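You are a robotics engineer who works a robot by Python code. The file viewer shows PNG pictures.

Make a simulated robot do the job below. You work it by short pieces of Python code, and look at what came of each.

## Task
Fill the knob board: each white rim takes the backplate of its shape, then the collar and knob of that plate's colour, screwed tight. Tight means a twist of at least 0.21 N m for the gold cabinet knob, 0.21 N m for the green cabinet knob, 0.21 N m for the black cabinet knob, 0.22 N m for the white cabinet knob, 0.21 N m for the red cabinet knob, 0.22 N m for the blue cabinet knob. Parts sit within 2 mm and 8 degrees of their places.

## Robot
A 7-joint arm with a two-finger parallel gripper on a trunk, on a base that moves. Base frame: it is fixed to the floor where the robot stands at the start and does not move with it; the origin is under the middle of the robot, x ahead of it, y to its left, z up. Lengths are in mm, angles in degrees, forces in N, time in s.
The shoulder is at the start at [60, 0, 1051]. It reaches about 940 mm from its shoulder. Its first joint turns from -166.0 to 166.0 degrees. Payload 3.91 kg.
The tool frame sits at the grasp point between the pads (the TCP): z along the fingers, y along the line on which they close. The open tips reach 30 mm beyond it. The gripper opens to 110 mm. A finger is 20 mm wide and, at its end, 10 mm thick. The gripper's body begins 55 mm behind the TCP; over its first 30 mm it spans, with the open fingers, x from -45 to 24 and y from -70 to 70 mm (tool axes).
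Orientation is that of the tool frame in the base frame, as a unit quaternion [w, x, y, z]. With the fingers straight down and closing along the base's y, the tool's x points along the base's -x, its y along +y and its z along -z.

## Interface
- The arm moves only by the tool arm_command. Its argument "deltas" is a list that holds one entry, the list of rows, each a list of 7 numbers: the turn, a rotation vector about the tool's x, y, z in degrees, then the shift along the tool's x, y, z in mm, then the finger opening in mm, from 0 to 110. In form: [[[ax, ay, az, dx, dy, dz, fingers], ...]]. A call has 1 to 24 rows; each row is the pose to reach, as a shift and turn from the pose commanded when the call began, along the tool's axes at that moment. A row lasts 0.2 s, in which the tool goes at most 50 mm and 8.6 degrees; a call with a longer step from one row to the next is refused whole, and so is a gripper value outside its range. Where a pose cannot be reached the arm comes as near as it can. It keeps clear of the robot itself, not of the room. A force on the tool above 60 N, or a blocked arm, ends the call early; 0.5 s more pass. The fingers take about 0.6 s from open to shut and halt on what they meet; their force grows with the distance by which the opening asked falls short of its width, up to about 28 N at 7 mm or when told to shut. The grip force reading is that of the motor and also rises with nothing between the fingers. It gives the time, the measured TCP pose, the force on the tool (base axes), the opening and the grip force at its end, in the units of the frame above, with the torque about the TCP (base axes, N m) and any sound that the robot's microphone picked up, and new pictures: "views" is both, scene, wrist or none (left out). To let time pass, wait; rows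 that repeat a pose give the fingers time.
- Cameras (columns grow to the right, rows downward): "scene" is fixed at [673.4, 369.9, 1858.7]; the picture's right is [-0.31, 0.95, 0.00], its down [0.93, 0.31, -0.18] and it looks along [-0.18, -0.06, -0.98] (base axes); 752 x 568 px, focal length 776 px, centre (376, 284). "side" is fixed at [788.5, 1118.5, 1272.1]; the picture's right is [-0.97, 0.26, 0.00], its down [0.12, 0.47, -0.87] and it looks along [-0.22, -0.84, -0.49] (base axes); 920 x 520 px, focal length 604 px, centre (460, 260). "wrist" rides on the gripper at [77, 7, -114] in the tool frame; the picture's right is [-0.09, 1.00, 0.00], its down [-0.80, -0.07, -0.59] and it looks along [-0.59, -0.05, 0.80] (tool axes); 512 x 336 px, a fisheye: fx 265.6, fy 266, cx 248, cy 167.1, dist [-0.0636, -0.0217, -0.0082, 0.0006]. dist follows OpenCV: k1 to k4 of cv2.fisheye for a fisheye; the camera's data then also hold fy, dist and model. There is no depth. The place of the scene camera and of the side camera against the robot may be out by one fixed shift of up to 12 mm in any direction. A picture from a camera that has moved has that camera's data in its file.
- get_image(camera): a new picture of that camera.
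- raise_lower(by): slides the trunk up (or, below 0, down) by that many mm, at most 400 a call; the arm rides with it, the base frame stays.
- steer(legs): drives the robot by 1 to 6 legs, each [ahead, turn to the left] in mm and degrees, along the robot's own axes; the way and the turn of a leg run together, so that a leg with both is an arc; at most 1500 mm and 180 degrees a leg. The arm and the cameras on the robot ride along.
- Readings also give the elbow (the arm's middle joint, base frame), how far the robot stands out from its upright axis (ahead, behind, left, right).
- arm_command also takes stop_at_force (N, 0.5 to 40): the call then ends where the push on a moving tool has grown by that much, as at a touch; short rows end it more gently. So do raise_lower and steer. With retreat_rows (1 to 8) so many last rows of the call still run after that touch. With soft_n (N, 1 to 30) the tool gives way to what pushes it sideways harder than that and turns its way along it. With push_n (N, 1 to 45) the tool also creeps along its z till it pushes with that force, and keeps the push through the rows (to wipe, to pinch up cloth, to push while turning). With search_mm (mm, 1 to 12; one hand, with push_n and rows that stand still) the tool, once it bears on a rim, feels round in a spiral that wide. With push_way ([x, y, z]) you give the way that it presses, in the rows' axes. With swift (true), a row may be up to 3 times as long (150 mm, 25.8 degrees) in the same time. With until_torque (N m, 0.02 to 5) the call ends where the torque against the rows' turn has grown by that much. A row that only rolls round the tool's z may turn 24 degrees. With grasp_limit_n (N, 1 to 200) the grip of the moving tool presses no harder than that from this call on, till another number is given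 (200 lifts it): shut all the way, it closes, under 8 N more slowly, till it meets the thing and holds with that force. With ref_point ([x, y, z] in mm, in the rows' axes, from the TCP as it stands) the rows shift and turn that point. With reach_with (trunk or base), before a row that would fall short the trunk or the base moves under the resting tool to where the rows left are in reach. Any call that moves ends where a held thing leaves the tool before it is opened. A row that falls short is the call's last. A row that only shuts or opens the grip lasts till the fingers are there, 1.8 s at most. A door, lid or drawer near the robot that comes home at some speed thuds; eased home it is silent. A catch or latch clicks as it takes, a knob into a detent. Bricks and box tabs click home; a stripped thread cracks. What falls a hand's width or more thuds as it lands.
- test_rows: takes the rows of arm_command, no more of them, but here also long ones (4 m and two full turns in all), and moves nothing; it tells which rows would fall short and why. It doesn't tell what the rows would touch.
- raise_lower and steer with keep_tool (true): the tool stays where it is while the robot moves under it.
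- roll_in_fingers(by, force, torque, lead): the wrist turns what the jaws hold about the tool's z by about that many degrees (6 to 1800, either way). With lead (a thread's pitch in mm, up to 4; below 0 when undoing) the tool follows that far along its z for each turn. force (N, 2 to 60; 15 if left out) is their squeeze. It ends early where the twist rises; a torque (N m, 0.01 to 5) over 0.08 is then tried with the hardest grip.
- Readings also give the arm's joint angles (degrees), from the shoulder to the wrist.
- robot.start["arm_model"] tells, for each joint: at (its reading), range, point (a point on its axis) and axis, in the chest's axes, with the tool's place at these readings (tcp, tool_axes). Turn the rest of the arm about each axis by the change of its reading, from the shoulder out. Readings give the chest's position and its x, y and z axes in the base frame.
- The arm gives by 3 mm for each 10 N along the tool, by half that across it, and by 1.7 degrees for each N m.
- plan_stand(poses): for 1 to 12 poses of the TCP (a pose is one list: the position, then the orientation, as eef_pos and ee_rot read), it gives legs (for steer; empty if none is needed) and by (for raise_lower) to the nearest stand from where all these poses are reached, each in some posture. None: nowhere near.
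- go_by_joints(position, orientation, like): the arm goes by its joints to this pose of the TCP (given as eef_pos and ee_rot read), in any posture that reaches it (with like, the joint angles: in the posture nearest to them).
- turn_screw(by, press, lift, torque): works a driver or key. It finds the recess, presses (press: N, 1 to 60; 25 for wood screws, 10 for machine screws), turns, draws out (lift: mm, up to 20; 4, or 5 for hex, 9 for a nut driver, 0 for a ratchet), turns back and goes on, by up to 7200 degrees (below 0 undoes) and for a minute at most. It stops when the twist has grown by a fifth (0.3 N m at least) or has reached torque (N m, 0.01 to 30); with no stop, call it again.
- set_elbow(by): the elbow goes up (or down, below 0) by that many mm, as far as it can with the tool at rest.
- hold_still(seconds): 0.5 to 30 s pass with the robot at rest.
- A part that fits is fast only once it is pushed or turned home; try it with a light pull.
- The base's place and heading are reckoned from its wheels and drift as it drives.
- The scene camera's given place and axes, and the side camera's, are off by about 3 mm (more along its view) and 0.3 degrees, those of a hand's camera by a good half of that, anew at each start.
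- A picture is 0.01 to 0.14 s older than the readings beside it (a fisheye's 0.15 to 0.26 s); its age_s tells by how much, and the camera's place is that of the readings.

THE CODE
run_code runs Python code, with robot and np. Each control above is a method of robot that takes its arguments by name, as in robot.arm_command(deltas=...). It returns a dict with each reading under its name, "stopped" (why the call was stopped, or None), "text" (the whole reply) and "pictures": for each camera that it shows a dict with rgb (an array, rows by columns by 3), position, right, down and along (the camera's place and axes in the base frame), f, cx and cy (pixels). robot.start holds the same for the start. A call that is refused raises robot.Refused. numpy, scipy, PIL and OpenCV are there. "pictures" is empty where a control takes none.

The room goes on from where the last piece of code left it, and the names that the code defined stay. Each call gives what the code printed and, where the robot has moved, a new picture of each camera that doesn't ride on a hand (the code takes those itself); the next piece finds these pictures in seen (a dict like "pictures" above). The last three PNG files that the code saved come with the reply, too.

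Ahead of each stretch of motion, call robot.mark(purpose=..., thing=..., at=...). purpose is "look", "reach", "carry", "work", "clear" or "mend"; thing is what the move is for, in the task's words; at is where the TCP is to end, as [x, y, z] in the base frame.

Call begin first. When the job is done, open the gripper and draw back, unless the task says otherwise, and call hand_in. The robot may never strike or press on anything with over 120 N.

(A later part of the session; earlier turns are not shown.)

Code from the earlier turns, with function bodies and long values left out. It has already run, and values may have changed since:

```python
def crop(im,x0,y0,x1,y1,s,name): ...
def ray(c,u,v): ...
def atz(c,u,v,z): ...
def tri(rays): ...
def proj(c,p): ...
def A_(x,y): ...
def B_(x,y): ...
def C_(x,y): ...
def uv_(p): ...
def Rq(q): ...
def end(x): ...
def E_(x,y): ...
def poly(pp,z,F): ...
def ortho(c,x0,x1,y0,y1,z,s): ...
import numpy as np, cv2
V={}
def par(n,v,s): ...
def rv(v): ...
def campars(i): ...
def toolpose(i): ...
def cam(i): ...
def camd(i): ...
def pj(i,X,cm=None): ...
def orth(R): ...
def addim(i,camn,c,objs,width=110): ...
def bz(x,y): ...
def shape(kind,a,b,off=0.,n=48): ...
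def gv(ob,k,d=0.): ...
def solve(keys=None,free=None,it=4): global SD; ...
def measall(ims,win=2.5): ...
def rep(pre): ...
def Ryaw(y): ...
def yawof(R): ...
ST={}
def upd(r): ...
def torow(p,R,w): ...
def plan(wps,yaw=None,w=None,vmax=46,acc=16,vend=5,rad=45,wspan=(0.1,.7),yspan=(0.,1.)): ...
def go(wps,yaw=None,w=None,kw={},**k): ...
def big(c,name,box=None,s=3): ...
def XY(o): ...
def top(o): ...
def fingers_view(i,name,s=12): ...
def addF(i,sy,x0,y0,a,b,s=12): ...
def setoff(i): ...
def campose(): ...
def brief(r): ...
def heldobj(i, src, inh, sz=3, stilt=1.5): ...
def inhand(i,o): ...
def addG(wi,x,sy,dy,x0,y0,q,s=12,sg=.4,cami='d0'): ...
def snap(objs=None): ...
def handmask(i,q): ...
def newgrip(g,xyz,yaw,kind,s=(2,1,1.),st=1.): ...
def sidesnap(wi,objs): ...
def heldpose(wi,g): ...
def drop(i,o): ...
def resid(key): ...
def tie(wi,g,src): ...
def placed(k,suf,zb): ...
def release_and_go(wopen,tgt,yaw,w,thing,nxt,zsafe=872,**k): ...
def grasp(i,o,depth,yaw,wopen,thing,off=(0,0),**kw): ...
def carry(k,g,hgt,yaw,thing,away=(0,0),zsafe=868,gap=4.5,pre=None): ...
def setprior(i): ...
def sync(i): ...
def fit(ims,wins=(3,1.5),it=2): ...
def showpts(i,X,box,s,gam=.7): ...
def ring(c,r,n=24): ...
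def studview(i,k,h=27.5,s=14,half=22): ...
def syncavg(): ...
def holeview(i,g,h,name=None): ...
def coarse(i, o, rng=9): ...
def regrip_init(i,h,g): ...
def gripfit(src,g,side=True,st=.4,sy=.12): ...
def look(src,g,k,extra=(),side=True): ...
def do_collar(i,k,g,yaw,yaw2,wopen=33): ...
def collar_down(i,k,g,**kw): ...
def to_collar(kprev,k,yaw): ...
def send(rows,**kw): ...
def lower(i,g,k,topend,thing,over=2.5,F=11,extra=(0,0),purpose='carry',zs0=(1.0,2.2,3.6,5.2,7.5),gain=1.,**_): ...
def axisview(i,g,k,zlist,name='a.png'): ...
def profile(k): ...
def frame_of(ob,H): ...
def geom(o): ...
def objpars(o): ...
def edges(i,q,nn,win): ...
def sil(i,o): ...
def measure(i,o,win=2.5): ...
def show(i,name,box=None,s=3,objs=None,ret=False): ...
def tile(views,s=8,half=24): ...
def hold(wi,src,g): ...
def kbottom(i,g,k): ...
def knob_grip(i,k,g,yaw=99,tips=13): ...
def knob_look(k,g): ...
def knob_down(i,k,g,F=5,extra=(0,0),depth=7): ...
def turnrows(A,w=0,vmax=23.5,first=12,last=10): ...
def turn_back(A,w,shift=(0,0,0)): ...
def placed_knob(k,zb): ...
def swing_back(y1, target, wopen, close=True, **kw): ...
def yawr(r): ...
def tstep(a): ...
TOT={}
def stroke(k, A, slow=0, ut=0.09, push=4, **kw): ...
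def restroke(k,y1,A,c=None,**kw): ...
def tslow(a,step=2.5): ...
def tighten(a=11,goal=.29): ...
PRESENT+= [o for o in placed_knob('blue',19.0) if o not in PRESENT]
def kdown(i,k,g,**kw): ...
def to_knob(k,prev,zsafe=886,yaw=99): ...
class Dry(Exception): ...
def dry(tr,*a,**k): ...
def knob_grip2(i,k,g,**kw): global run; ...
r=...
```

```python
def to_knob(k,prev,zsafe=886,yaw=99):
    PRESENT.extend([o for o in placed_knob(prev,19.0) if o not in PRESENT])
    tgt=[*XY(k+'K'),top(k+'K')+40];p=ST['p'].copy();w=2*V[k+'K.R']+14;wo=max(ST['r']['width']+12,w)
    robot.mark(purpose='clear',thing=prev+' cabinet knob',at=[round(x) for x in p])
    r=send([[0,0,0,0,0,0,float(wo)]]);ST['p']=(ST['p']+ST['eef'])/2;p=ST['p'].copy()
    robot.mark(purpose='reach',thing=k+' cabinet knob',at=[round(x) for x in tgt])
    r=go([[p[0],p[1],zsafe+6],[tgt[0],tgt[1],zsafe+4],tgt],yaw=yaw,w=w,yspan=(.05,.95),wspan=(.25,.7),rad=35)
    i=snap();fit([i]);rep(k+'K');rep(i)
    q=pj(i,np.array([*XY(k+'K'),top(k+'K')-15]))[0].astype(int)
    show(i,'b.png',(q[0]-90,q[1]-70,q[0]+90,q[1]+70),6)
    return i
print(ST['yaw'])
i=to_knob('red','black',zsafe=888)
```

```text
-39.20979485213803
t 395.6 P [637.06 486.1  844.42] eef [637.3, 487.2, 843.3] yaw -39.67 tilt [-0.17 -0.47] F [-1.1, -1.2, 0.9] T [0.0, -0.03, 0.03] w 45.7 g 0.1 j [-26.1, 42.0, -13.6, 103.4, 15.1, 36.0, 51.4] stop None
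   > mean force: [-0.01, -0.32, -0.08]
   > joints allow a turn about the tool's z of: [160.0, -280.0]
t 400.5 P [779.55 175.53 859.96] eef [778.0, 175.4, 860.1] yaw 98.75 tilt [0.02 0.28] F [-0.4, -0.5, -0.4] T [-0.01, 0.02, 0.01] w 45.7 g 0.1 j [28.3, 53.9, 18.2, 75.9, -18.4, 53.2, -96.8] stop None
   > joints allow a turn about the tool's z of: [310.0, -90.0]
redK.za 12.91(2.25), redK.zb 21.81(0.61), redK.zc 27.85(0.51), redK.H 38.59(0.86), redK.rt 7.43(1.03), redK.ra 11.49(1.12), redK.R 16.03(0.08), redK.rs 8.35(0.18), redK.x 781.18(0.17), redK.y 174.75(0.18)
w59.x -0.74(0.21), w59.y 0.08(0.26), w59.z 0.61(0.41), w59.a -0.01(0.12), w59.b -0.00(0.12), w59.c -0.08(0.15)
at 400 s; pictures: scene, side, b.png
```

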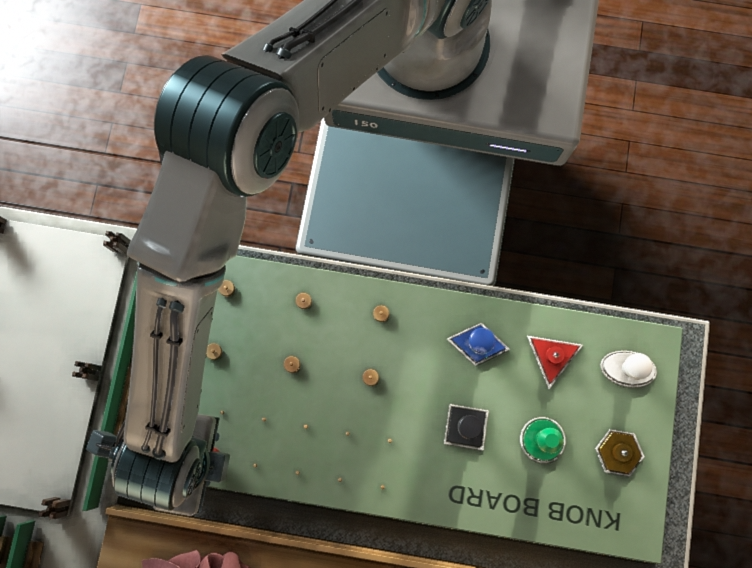

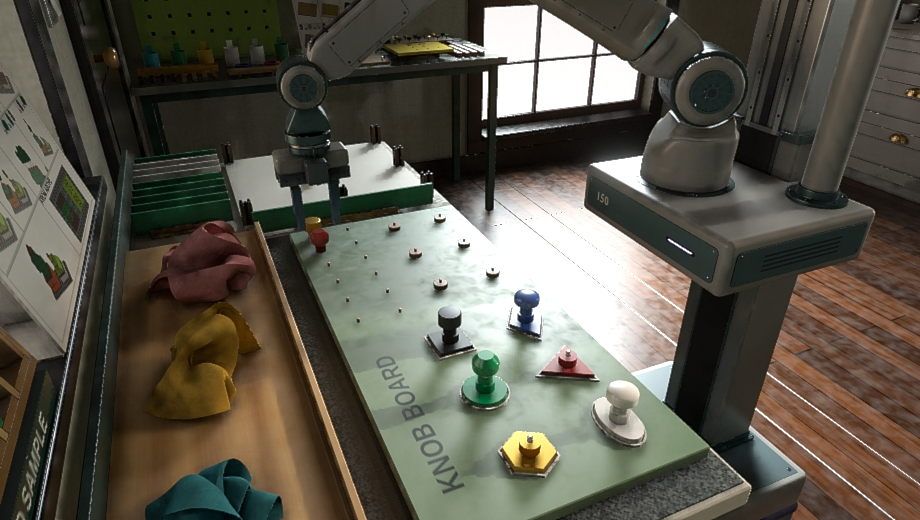

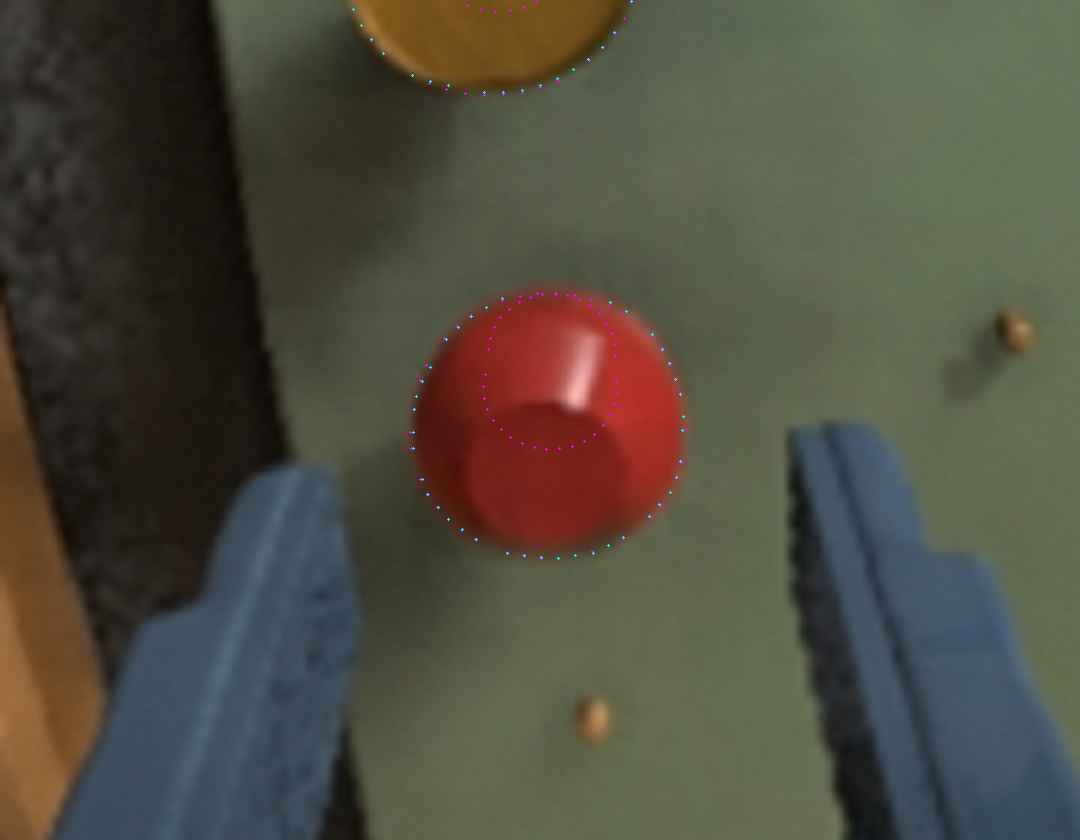

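```python
rep('greenK')
r,i=knob_grip2(i,'red','gRK');rep('redK')
```

```text
greenK.za 13.40(2.02), greenK.zb 20.78(0.35), greenK.zc 29.17(0.23), greenK.H 38.31(0.51), greenK.rt 8.79(0.59), greenK.ra 11.68(1.16), greenK.R 15.77(0.07), greenK.rs 8.65(0.08), greenK.x 746.16(0.13), greenK.y 404.06(0.13), greenK2.x 619.11(0.17), greenK2.y 592.00(0.15), greenK2.zb 18.82(0.28)
target [781.2 174.7 824.8] 6
t 402.4 P [782.31 173.1  824.44] eef [780.4, 174.1, 823.5] yaw 99.28 tilt [ 0.03 -0.06] F [-0.1, 0.4, 0.3] T [-0.02, 0.03, 0.01] w 30.7 g 28.0 j [28.0, 57.4, 17.6, 75.4, -19.3, 50.0, -96.9] stop None
   > joints allow a turn about the tool's z of: [310.0, -90.0]
gRK.x -0.49(0.35), gRK.y 0.05(0.11), gRK.z 3.69(0.75), gRK.yaw 0.00(0.00), gRK.rx 0.04(0.40), gRK.ry 0.22(0.51)
w60.x -1.02(0.23), w60.y 0.81(0.23), w60.z -0.46(0.41), w60.a -0.02(0.12), w60.b 0.00(0.12), w60.c -0.04(0.16)
redK.za 12.98(2.24), redK.zb 21.65(0.52), redK.zc 28.45(0.41), redK.H 38.61(0.69), redK.rt 7.40(0.86), redK.ra 11.52(1.12), redK.R 15.96(0.07), redK.rs 8.51(0.15), redK.x 781.22(0.16), redK.y 174.66(0.17)
at 402 s; pictures: scene, side, c.png
```

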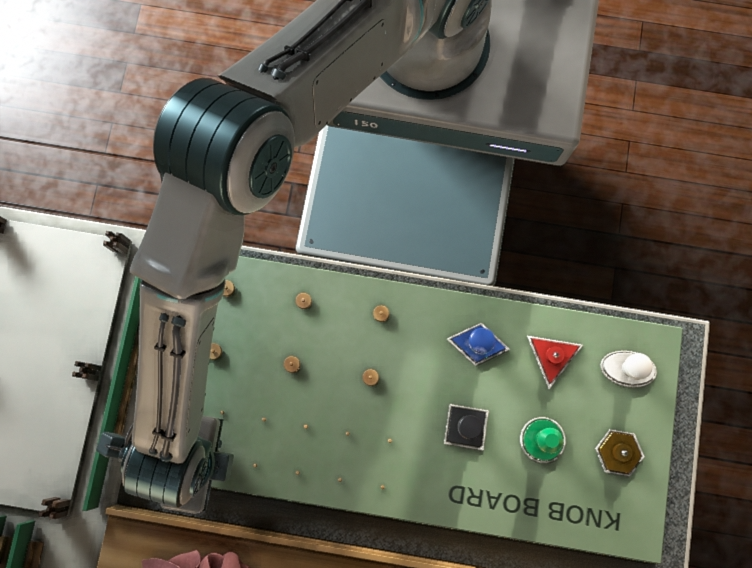

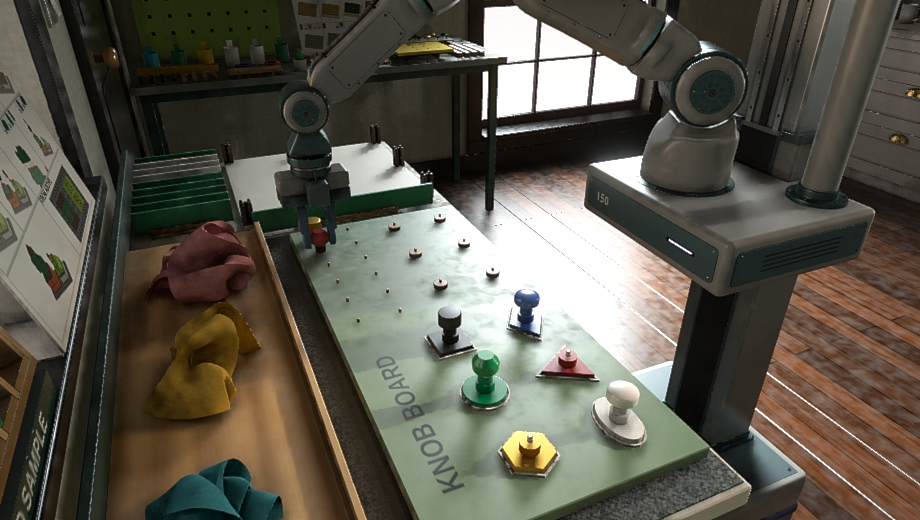

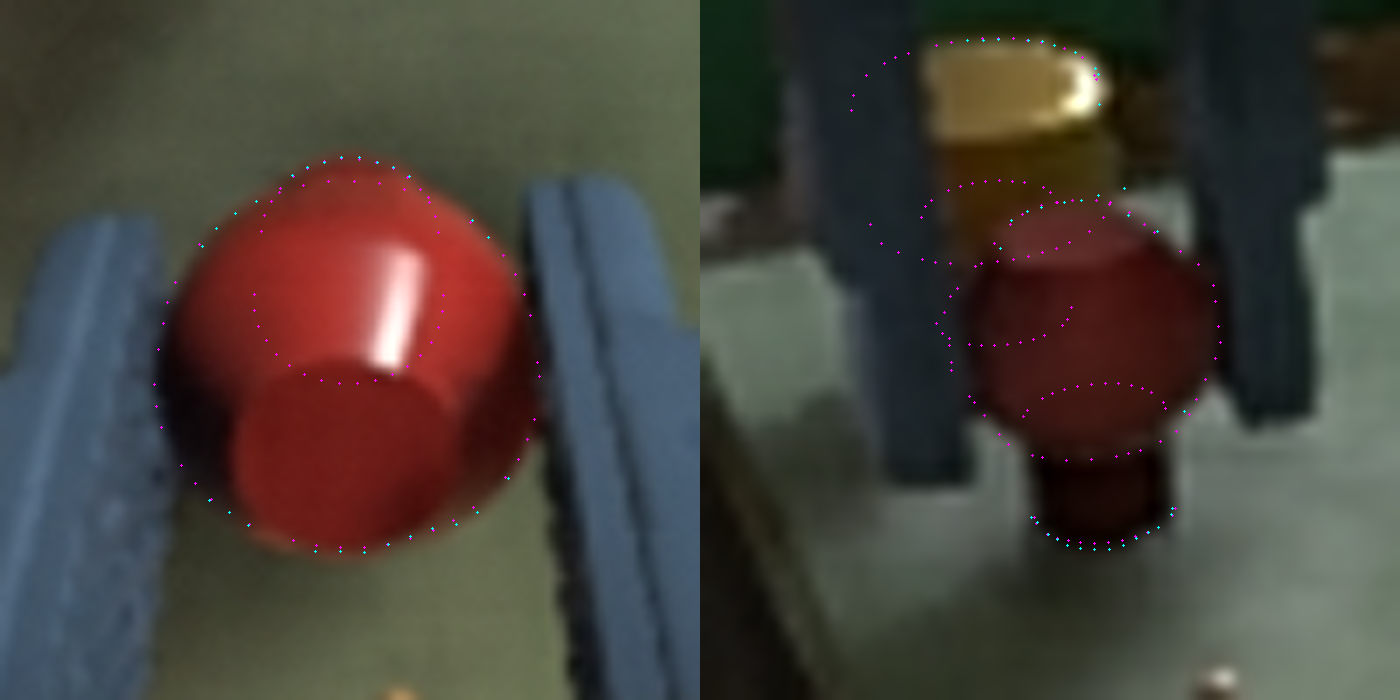

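```python
r=carry('red','gRK',V['redK.H'],100,'red cabinet knob',gap=3.2,zsafe=897)
i=knob_look('red','gRK');rep('redK')
```

```text
rows 17 target [505.5 573.9 855.3]
t 406.3 P [506.33 574.35 855.45] eef [505.2, 575.2, 854.5] yaw 99.73 tilt [ 0.49 -0.07] F [-0.1, 0.0, -0.2] T [0.01, 0.01, -0.03] w 30.7 g 28.0 j [-17.6, 35.3, 18.7, 116.5, -20.6, 30.9, -40.7] stop None
   > joints allow a turn about the tool's z of: [290.0, -170.0]
gRK.x -0.43(0.29), gRK.y 0.05(0.10), gRK.z 3.54(0.71), gRK.yaw 0.00(0.00), gRK.rx 0.20(0.35), gRK.ry 0.13(0.48)
w61.x 0.17(0.18), w61.y 0.74(0.22), w61.z -0.26(0.25), w61.a 0.00(0.11), w61.b -0.05(0.10), w61.c -0.16(0.09)
stud [505.3 574.3] collar [504.99 574.24] to stud [-1.05 -1.46] tool [ 1.26  1.28 -0.01] bottom over board 31.1
redK.za 13.14(2.17), redK.zb 21.27(0.47), redK.zc 28.65(0.37), redK.H 38.57(0.68), redK.rt 7.42(0.86), redK.ra 11.56(1.10), redK.R 15.94(0.07), redK.rs 8.55(0.14), redK.x 781.23(0.16), redK.y 174.63(0.17)
at 406 s; pictures: scene, side, b.png, c.png
```

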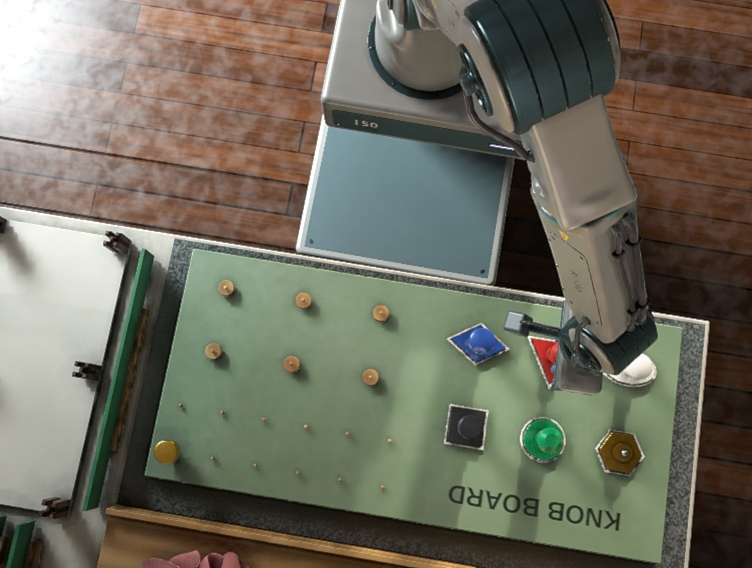

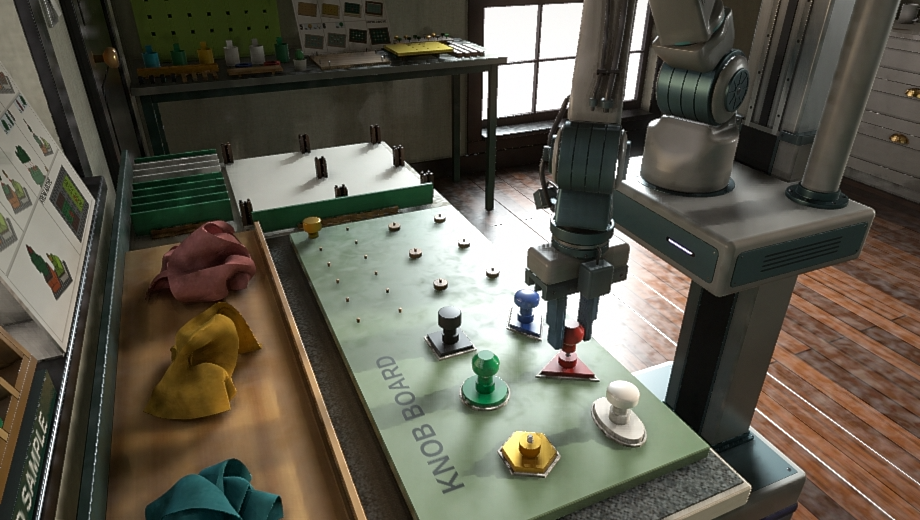

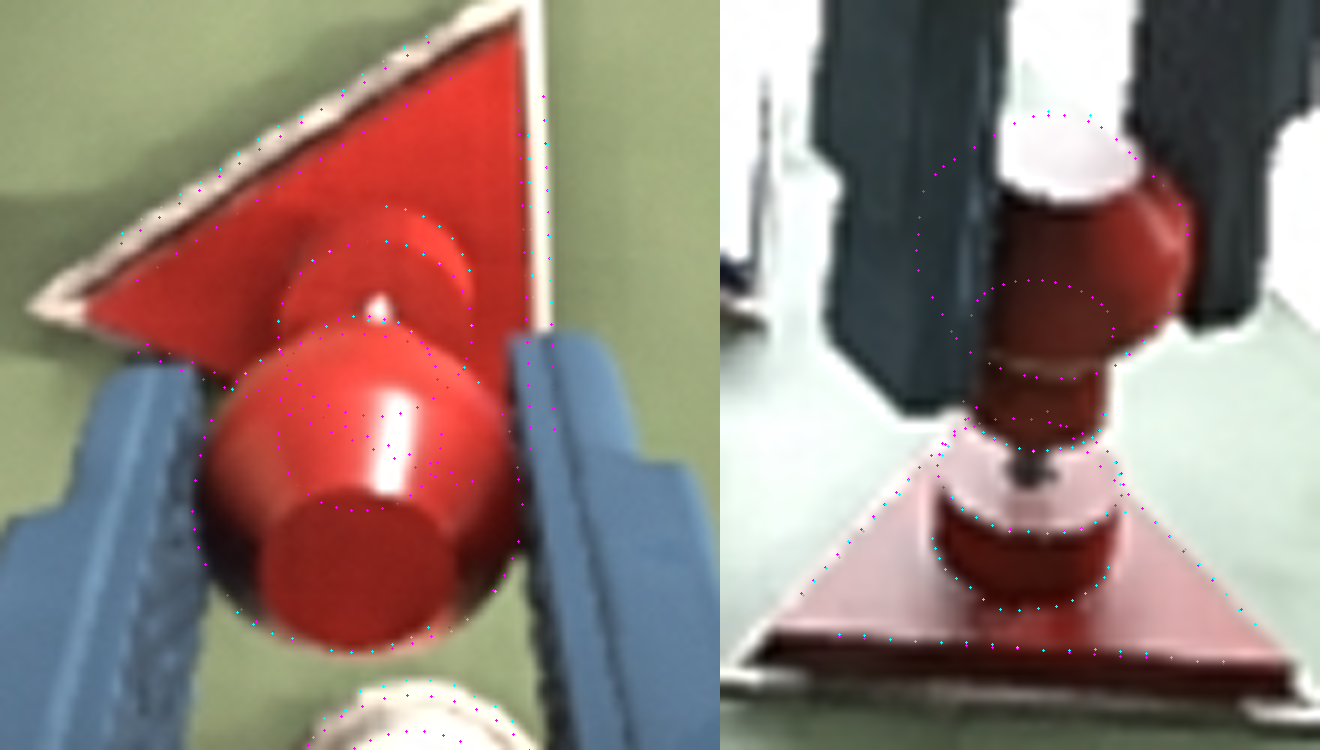

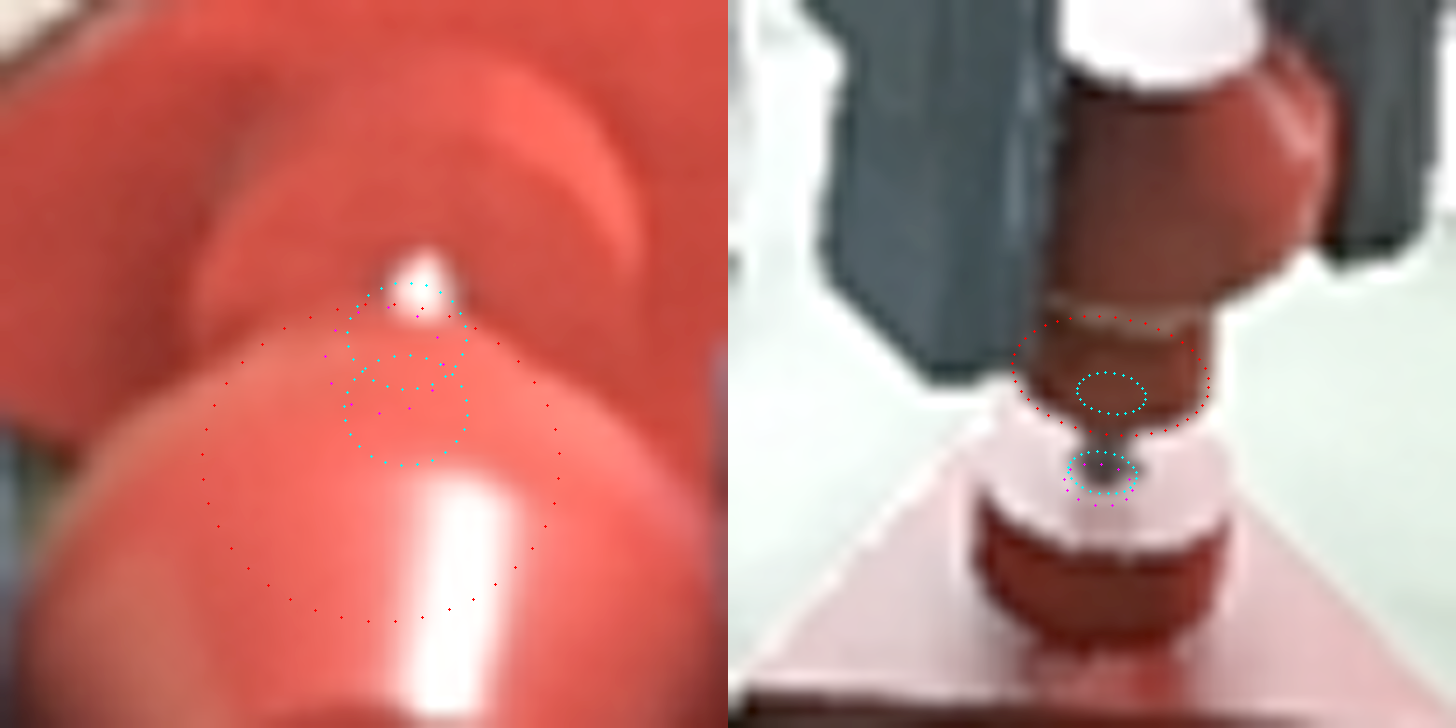

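```python
r=kdown(i,'red','gRK')
```

```text
t 408.6 P [506.12 573.96 847.54] eef [507.1, 573.7, 847.0] yaw 99.82 tilt [0.54 0.03] F [-1.2, 1.8, 1.3] T [0.02, 0.04, 0.01] w 30.7 g 27.9 j [-17.8, 36.1, 18.2, 116.9, -21.1, 29.8, -40.5] stop stopped in row 9: the force on the tool changed by as much as was asked; the commanded pose now lies on the row's line, as far along as the tool got
   > joints allow a turn about the tool's z of: [290.0, -170.0]
   > stopped in row 9: the force on the tool changed by as much as was asked; the commanded pose now lies on the row's line, as far along as the tool got
bottom now 23.2
at 409 s; pictures: scene, side
```

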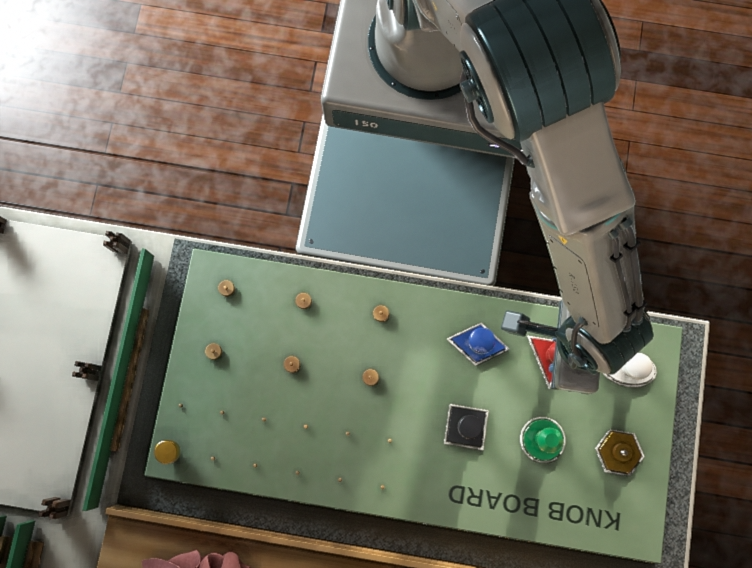

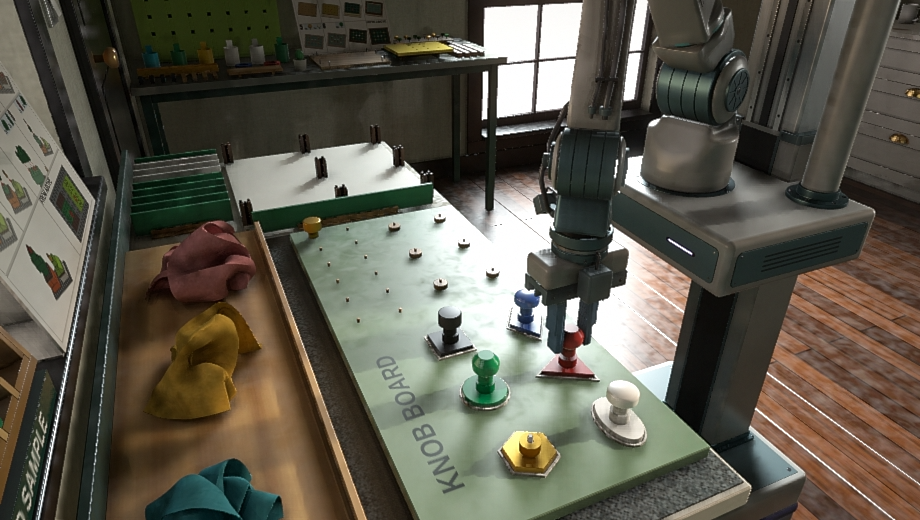

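```python
robot.mark(purpose='work',thing='red cabinet knob',at=[505,574,843])
r=stroke('red',225,ref_point=[round(V['gRK.x'],2),0,0])
if not r['stopped']: r=restroke('red',206,331)
```

```text
t 411.4 P [507.01 574.44 845.53] eef [506.4, 574.4, 846.8] yaw -125.06 tilt [ 0.32 -0.28] F [-0.4, 1.8, 2.3] T [0.02, 0.05, 0.05] w 30.7 g 28.4 j [-62.2, 41.0, -36.7, 116.7, 42.5, 35.8, 129.4] stop None
   > joints allow a turn about the tool's z of: [60.0, -360.0]
turned 225 total 225 yaw -124.9
t 416.4 P [505.44 574.29 847.5 ] eef [505.5, 573.3, 846.6] yaw 205.84 tilt [-0.3  -0.04] F [1.1, -1.9, 1.1] T [-0.03, -0.01, 0.02] w 30.9 g 28.1 j [1.3, 44.0, 43.7, 116.6, -49.0, 39.8, -123.1] stop None
   > joints allow a turn about the tool's z of: [360.0, -60.0]
t 420.3 P [505.57 572.59 846.62] eef [505.0, 573.3, 845.7] yaw -125.07 tilt [-0.06 -0.17] F [0.2, -1.8, 3.0] T [-0.01, 0.04, 0.01] w 30.9 g 27.6 j [-61.8, 40.8, -36.0, 116.9, 41.2, 35.3, 130.6] stop None
   > joints allow a turn about the tool's z of: [60.0, -360.0]
turned 331 total 556 yaw -125.1
at 420 s; pictures: scene, side
```

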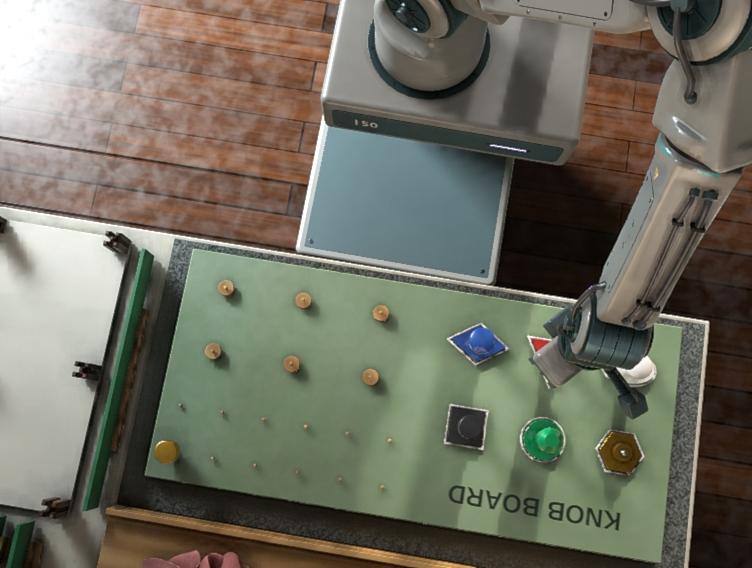

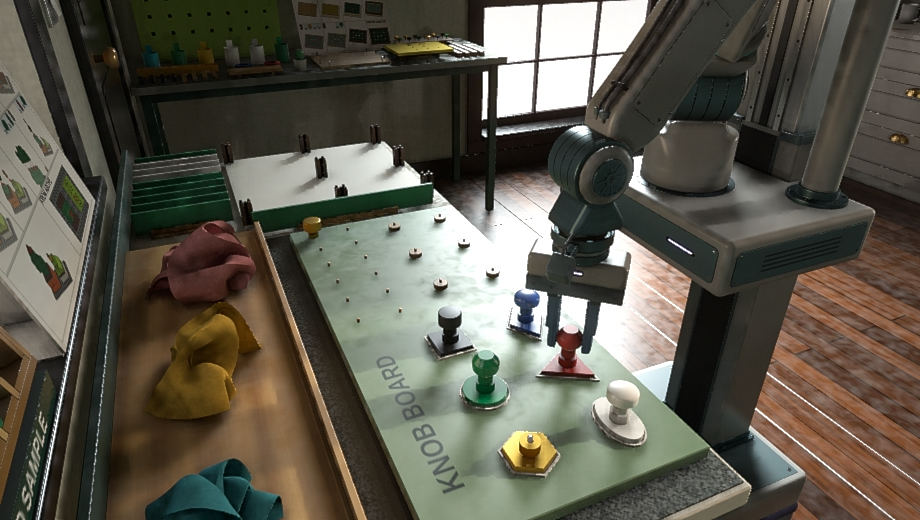

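```python
for _ in range(2):
    if not r['stopped']: r=restroke('red',206,331)
if not r['stopped']:
    A=1475-TOT['red'];r=restroke('red',206,A,slow=90,ut=.17)
```

```text
t 424.9 P [505.23 573.97 845.28] eef [503.6, 573.4, 843.7] yaw 206.16 tilt [-0.26  0.2 ] F [1.2, -3.6, 0.7] T [-0.04, -0.04, -0.03] w 30.9 g 27.5 j [1.9, 44.7, 44.5, 116.5, -50.1, 40.3, -122.7] stop None
   > joints allow a turn about the tool's z of: [360.0, -60.0]
t 428.8 P [504.72 573.57 845.05] eef [505.3, 574.0, 844.3] yaw -124.76 tilt [-0.29  0.17] F [-0.3, -4.4, 2.0] T [-0.07, -0.14, 0.04] w 30.9 g 28.0 j [-61.2, 41.0, -35.3, 116.5, 40.6, 35.5, 131.0] stop None
   > joints allow a turn about the tool's z of: [60.0, -360.0]
turned 331 total 887 yaw -124.9
t 434.2 P [505.34 573.94 842.68] eef [504.1, 574.3, 843.2] yaw 205.87 tilt [-0.16 -0.08] F [1.7, -2.5, 0.7] T [-0.14, -0.08, 0.0] w 30.6 g 27.8 j [2.3, 45.2, 44.9, 116.7, -51.1, 40.1, -121.6] stop None
   > joints allow a turn about the tool's z of: [360.0, -60.0]
t 438.1 P [506.08 574.14 841.56] eef [505.2, 574.4, 841.8] yaw -125.26 tilt [ 0.08 -0.07] F [0.2, -4.7, 4.2] T [-0.21, -0.06, 0.05] w 30.6 g 28.2 j [-60.7, 41.0, -34.6, 116.7, 40.9, 34.7, 131.2] stop None
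   > joints allow a turn about the tool's z of: [60.0, -360.0]
turned 331 total 1218 yaw -125.2
t 443.8 P [505.07 572.89 845.69] eef [505.3, 572.9, 843.4] yaw 205.97 tilt [-0.07  0.28] F [-0.2, -1.7, -0.1] T [-0.04, 0.0, 0.05] w 30.9 g 28.1 j [2.7, 45.4, 45.4, 116.6, -51.0, 40.5, -121.9] stop None
   > joints allow a turn about the tool's z of: [360.0, -60.0]
t 448.0 P [505.67 575.25 842.62] eef [506.9, 574.6, 841.6] yaw -25.78 tilt [-0.1  -0.13] F [-0.5, -1.9, 0.8] T [0.12, -0.05, -0.18] w 30.9 g 28.2 j [-41.5, 35.9, -10.5, 116.6, 12.8, 28.5, 55.5] stop stopped in row 18: the torque grew by the amount asked; the commanded pose is now the measured one
   > joints allow a turn about the tool's z of: [160.0, -290.0]
   > stopped in row 18: the torque grew by the amount asked; the commanded pose is now the measured one
turned 232 total 1450 yaw -25.7
at 448 s; pictures: scene, side
```

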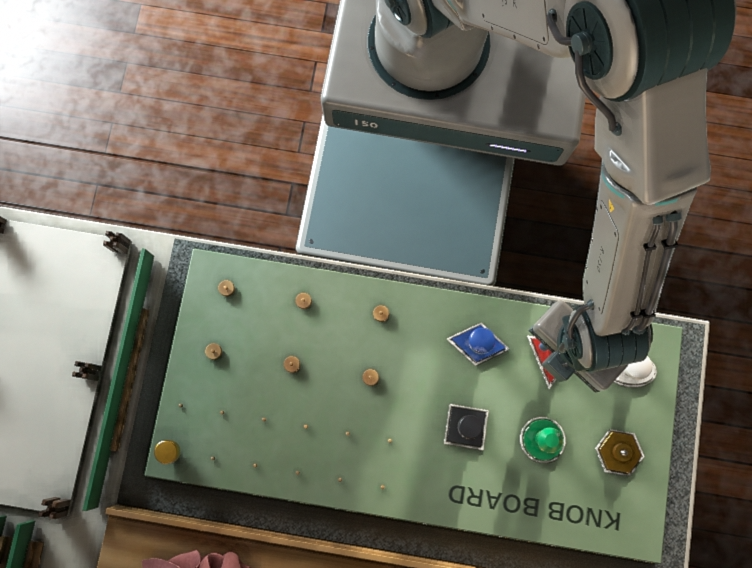

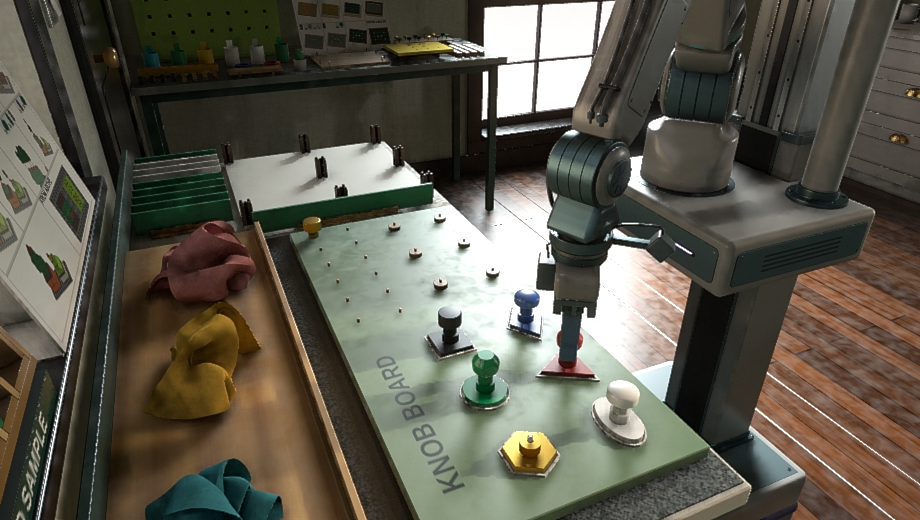

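```python
tighten(11)
```

```text
t 449.2 step 11 yaw -35.28 T [0.14, -0.12, 0.41] F [0.7, -1.1, -0.7] None []
at 449 s; pictures: scene, side
```

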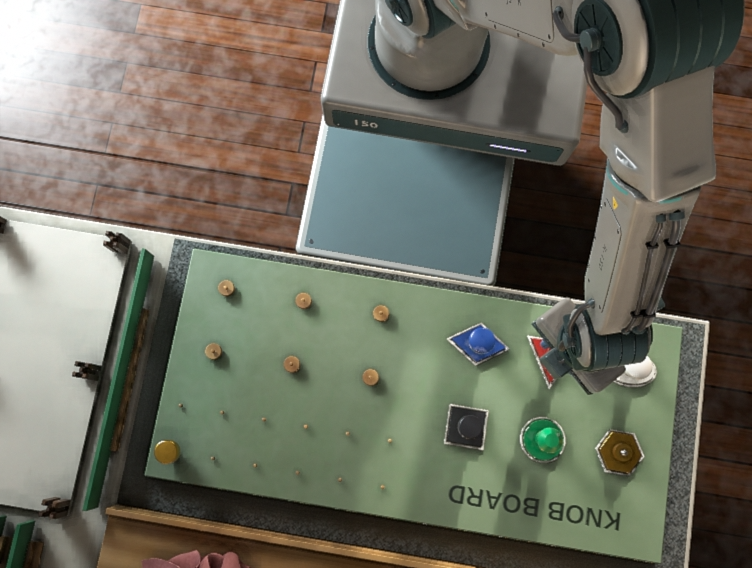

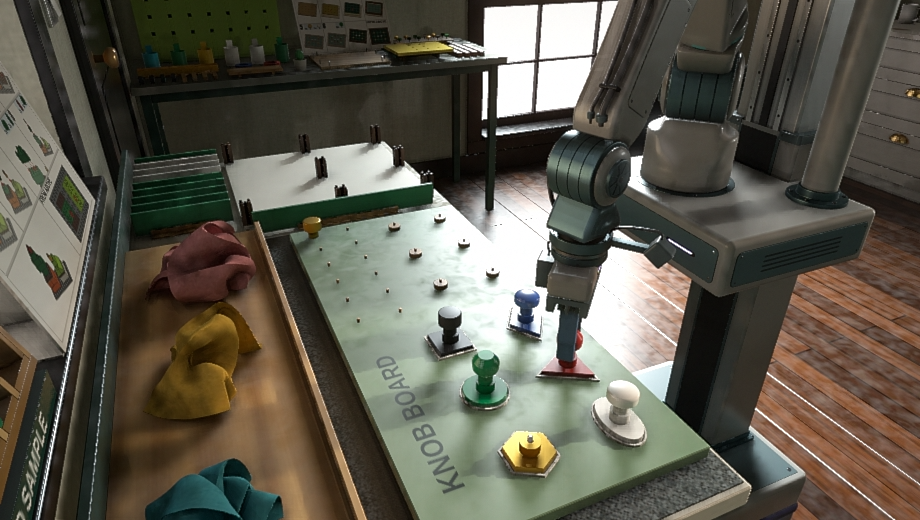

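```python
i=to_knob('gold','red',zsafe=893)
```

```text
t 449.7 P [507.28 575.45 843.27] eef [506.8, 574.8, 841.5] yaw -36.01 tilt [-0.01 -0.16] F [-0.4, -0.1, -0.1] T [-0.01, -0.06, 0.0] w 43.5 g 0.0 j [-43.6, 36.2, -13.1, 116.6, 15.8, 28.8, 63.1] stop None
   > mean force: [-0.14, -0.88, 0.54]
   > joints allow a turn about the tool's z of: [150.0, -300.0]
t 454.6 P [787.21 115.34 853.71] eef [786.4, 116.1, 851.7] yaw 98.60 tilt [0.22 0.15] F [-0.4, -1.0, -0.1] T [0.0, 0.0, -0.02] w 43.5 g 0.0 j [31.7, 57.3, 16.3, 69.6, -16.5, 55.5, -103.8] stop None
   > joints allow a turn about the tool's z of: [320.0, -80.0]
goldK.za 15.00(2.50), goldK.zb 14.66(0.43), goldK.zc 32.06(0.27), goldK.H 30.76(1.05), goldK.rt 15.32(0.13), goldK.ra 14.00(2.50), goldK.R 14.88(0.09), goldK.rs 8.48(0.25), goldK.x 789.97(0.18), goldK.y 117.54(0.20)
w62.x -0.16(0.23), w62.y 0.44(0.31), w62.z -1.16(0.42), w62.a 0.01(0.12), w62.b -0.01(0.12), w62.c 0.00(0.18)
at 455 s; pictures: scene, side, b.png
```

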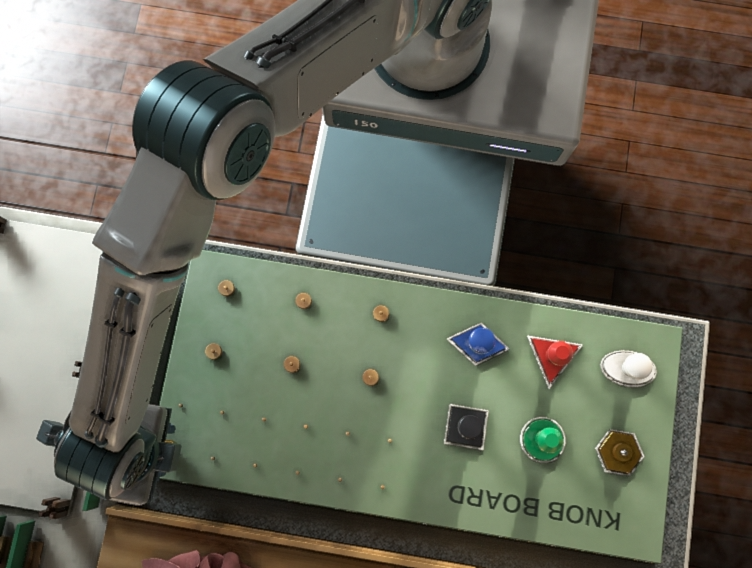

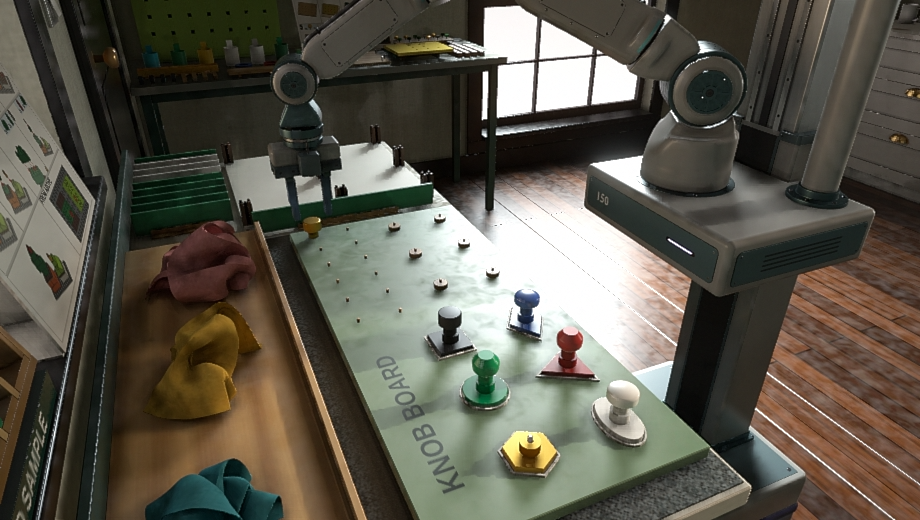

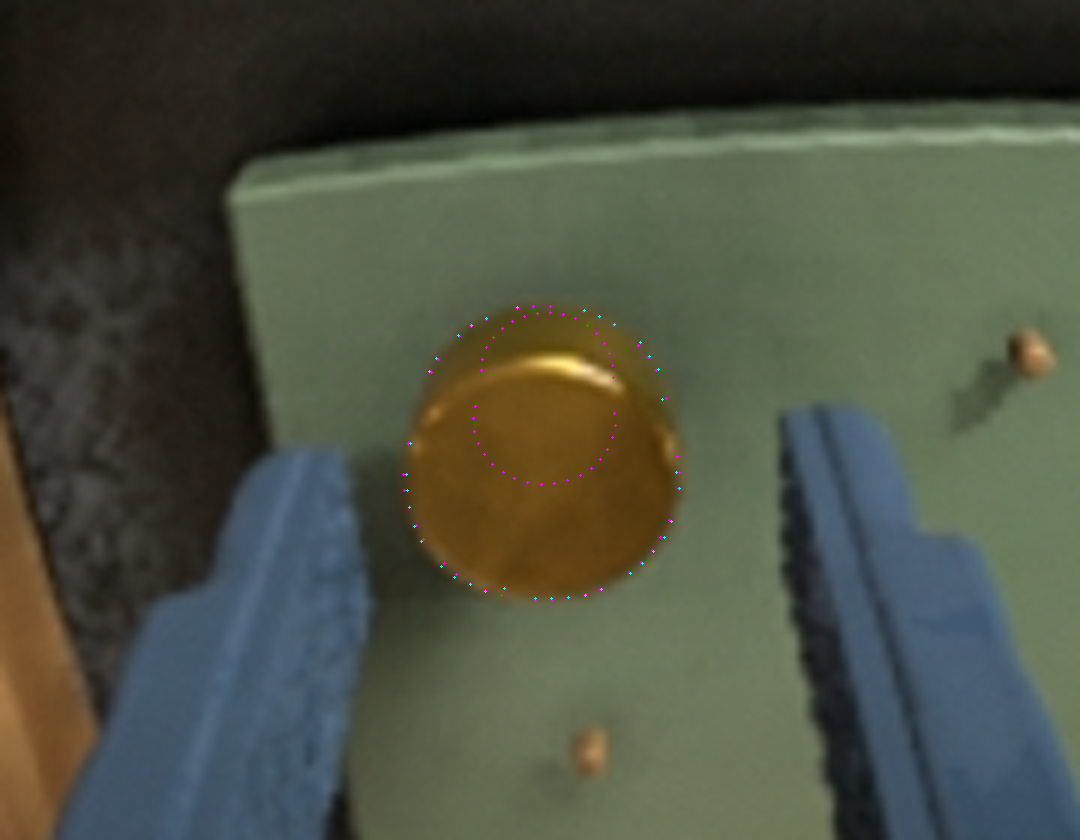

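```python
r,i=knob_grip2(i,'gold','gGoK');rep('goldK')
```

```text
target [790.  117.5 824.7] 6
t 456.2 P [791.12 116.34 823.96] eef [791.1, 117.4, 822.4] yaw 99.13 tilt [-0.26 -0.01] F [0.5, 0.2, -0.3] T [-0.02, 0.01, 0.04] w 29.7 g 27.8 j [31.0, 60.1, 15.6, 68.8, -17.3, 53.2, -103.5] stop None
   > joints allow a turn about the tool's z of: [320.0, -80.0]
gGoK.x 0.30(0.34), gGoK.y 0.00(0.11), gGoK.z 10.89(0.92), gGoK.yaw 0.00(0.00), gGoK.rx 0.06(0.54), gGoK.ry -0.10(0.59)
w63.x -0.41(0.41), w63.y 0.90(0.45), w63.z -0.56(0.43), w63.a 0.01(0.12), w63.b 0.01(0.12), w63.c -0.00(0.18)
goldK.za 15.00(2.50), goldK.zb 14.65(0.41), goldK.zc 31.95(0.25), goldK.H 30.98(0.88), goldK.rt 15.30(0.11), goldK.ra 14.00(2.50), goldK.R 14.91(0.08), goldK.rs 8.55(0.24), goldK.x 790.01(0.18), goldK.y 117.49(0.20)
at 456 s; pictures: scene, side, c.png
```

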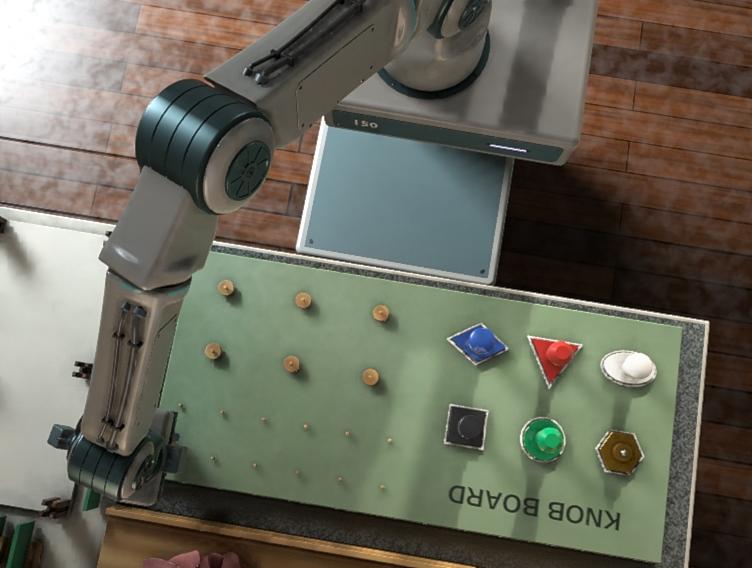

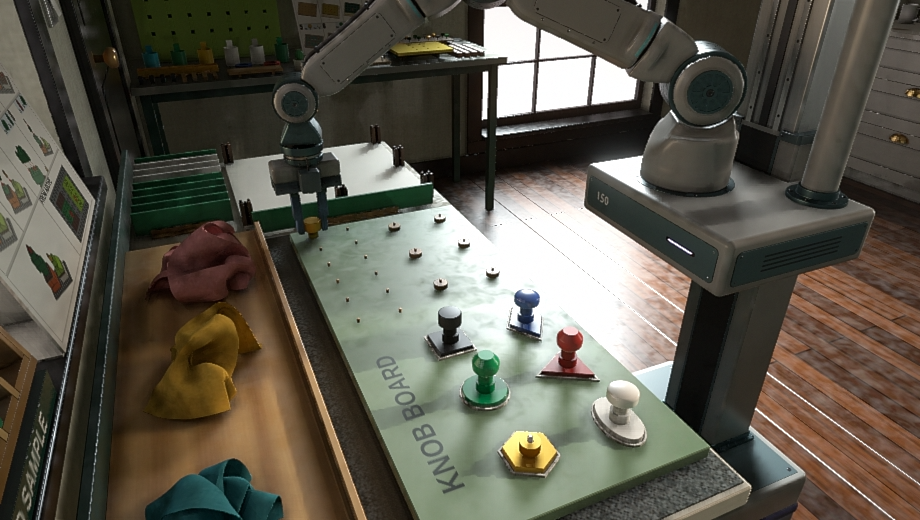

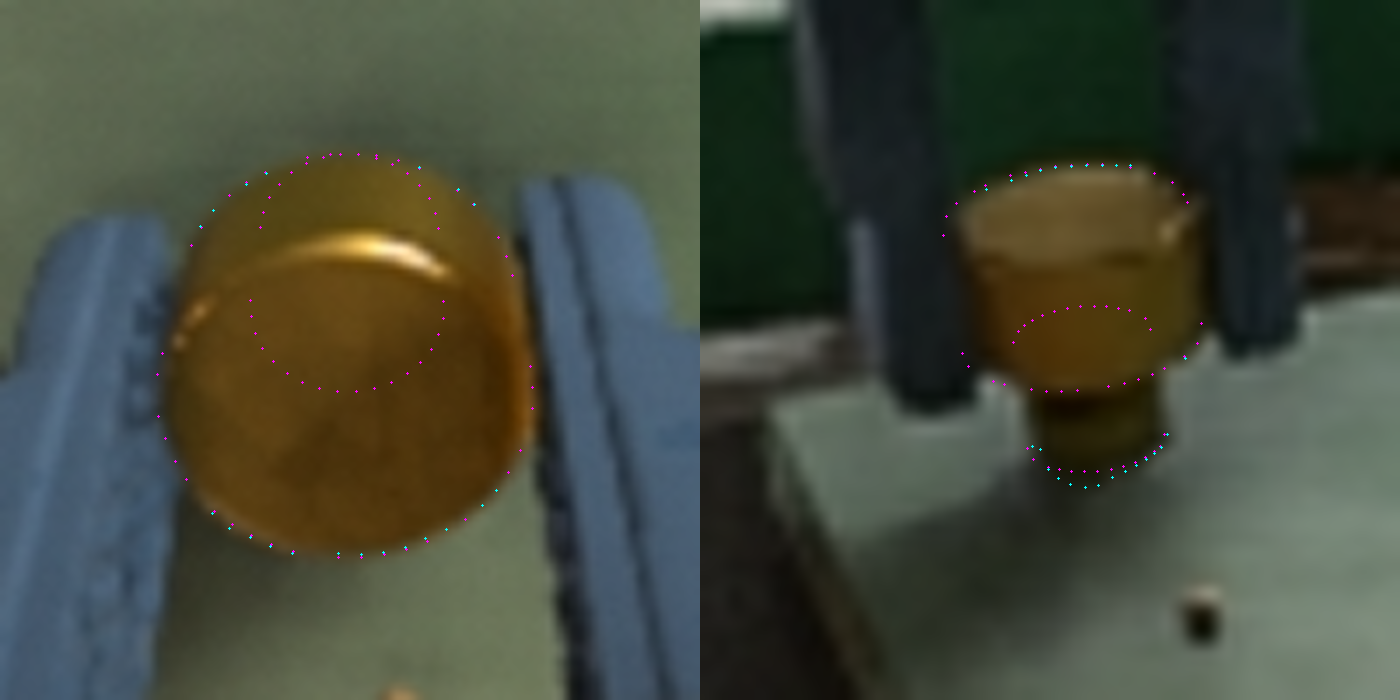

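```python
r=carry('gold','gGoK',V['goldK.H'],100,'gold cabinet knob',gap=3.5,zsafe=900)
i=knob_look('gold','gGoK');rep('goldK')
```

```text
rows 20 target [603.  695.7 855. ]
t 460.5 P [602.66 694.93 856.5 ] eef [603.5, 695.3, 855.0] yaw 100.05 tilt [-0.06 -0.1 ] F [-0.6, 0.3, -0.9] T [-0.02, -0.01, 0.0] w 29.7 g 28.0 j [-24.8, 51.4, 17.4, 81.7, -18.1, 49.5, -44.3] stop None
   > joints allow a turn about the tool's z of: [260.0, -150.0]
gGoK.x 0.08(0.23), gGoK.y 0.03(0.10), gGoK.z 11.15(0.89), gGoK.yaw 0.00(0.00), gGoK.rx 0.12(0.46), gGoK.ry -0.07(0.56)
w64.x 0.39(0.21), w64.y 1.16(0.23), w64.z -0.33(0.31), w64.a 0.03(0.11), w64.b 0.06(0.10), w64.c -0.05(0.11)
stud [603.02 695.38] collar [602.7  695.29] to stud [ 0.03 -0.62] tool [0.62 0.07 0.  ] bottom over board 32.0
goldK.za 15.00(2.50), goldK.zb 14.47(0.38), goldK.zc 31.89(0.24), goldK.H 31.18(0.87), goldK.rt 15.28(0.11), goldK.ra 14.00(2.50), goldK.R 14.93(0.08), goldK.rs 8.61(0.22), goldK.x 790.02(0.18), goldK.y 117.50(0.19)
at 461 s; pictures: scene, side, b.png, c.png
```

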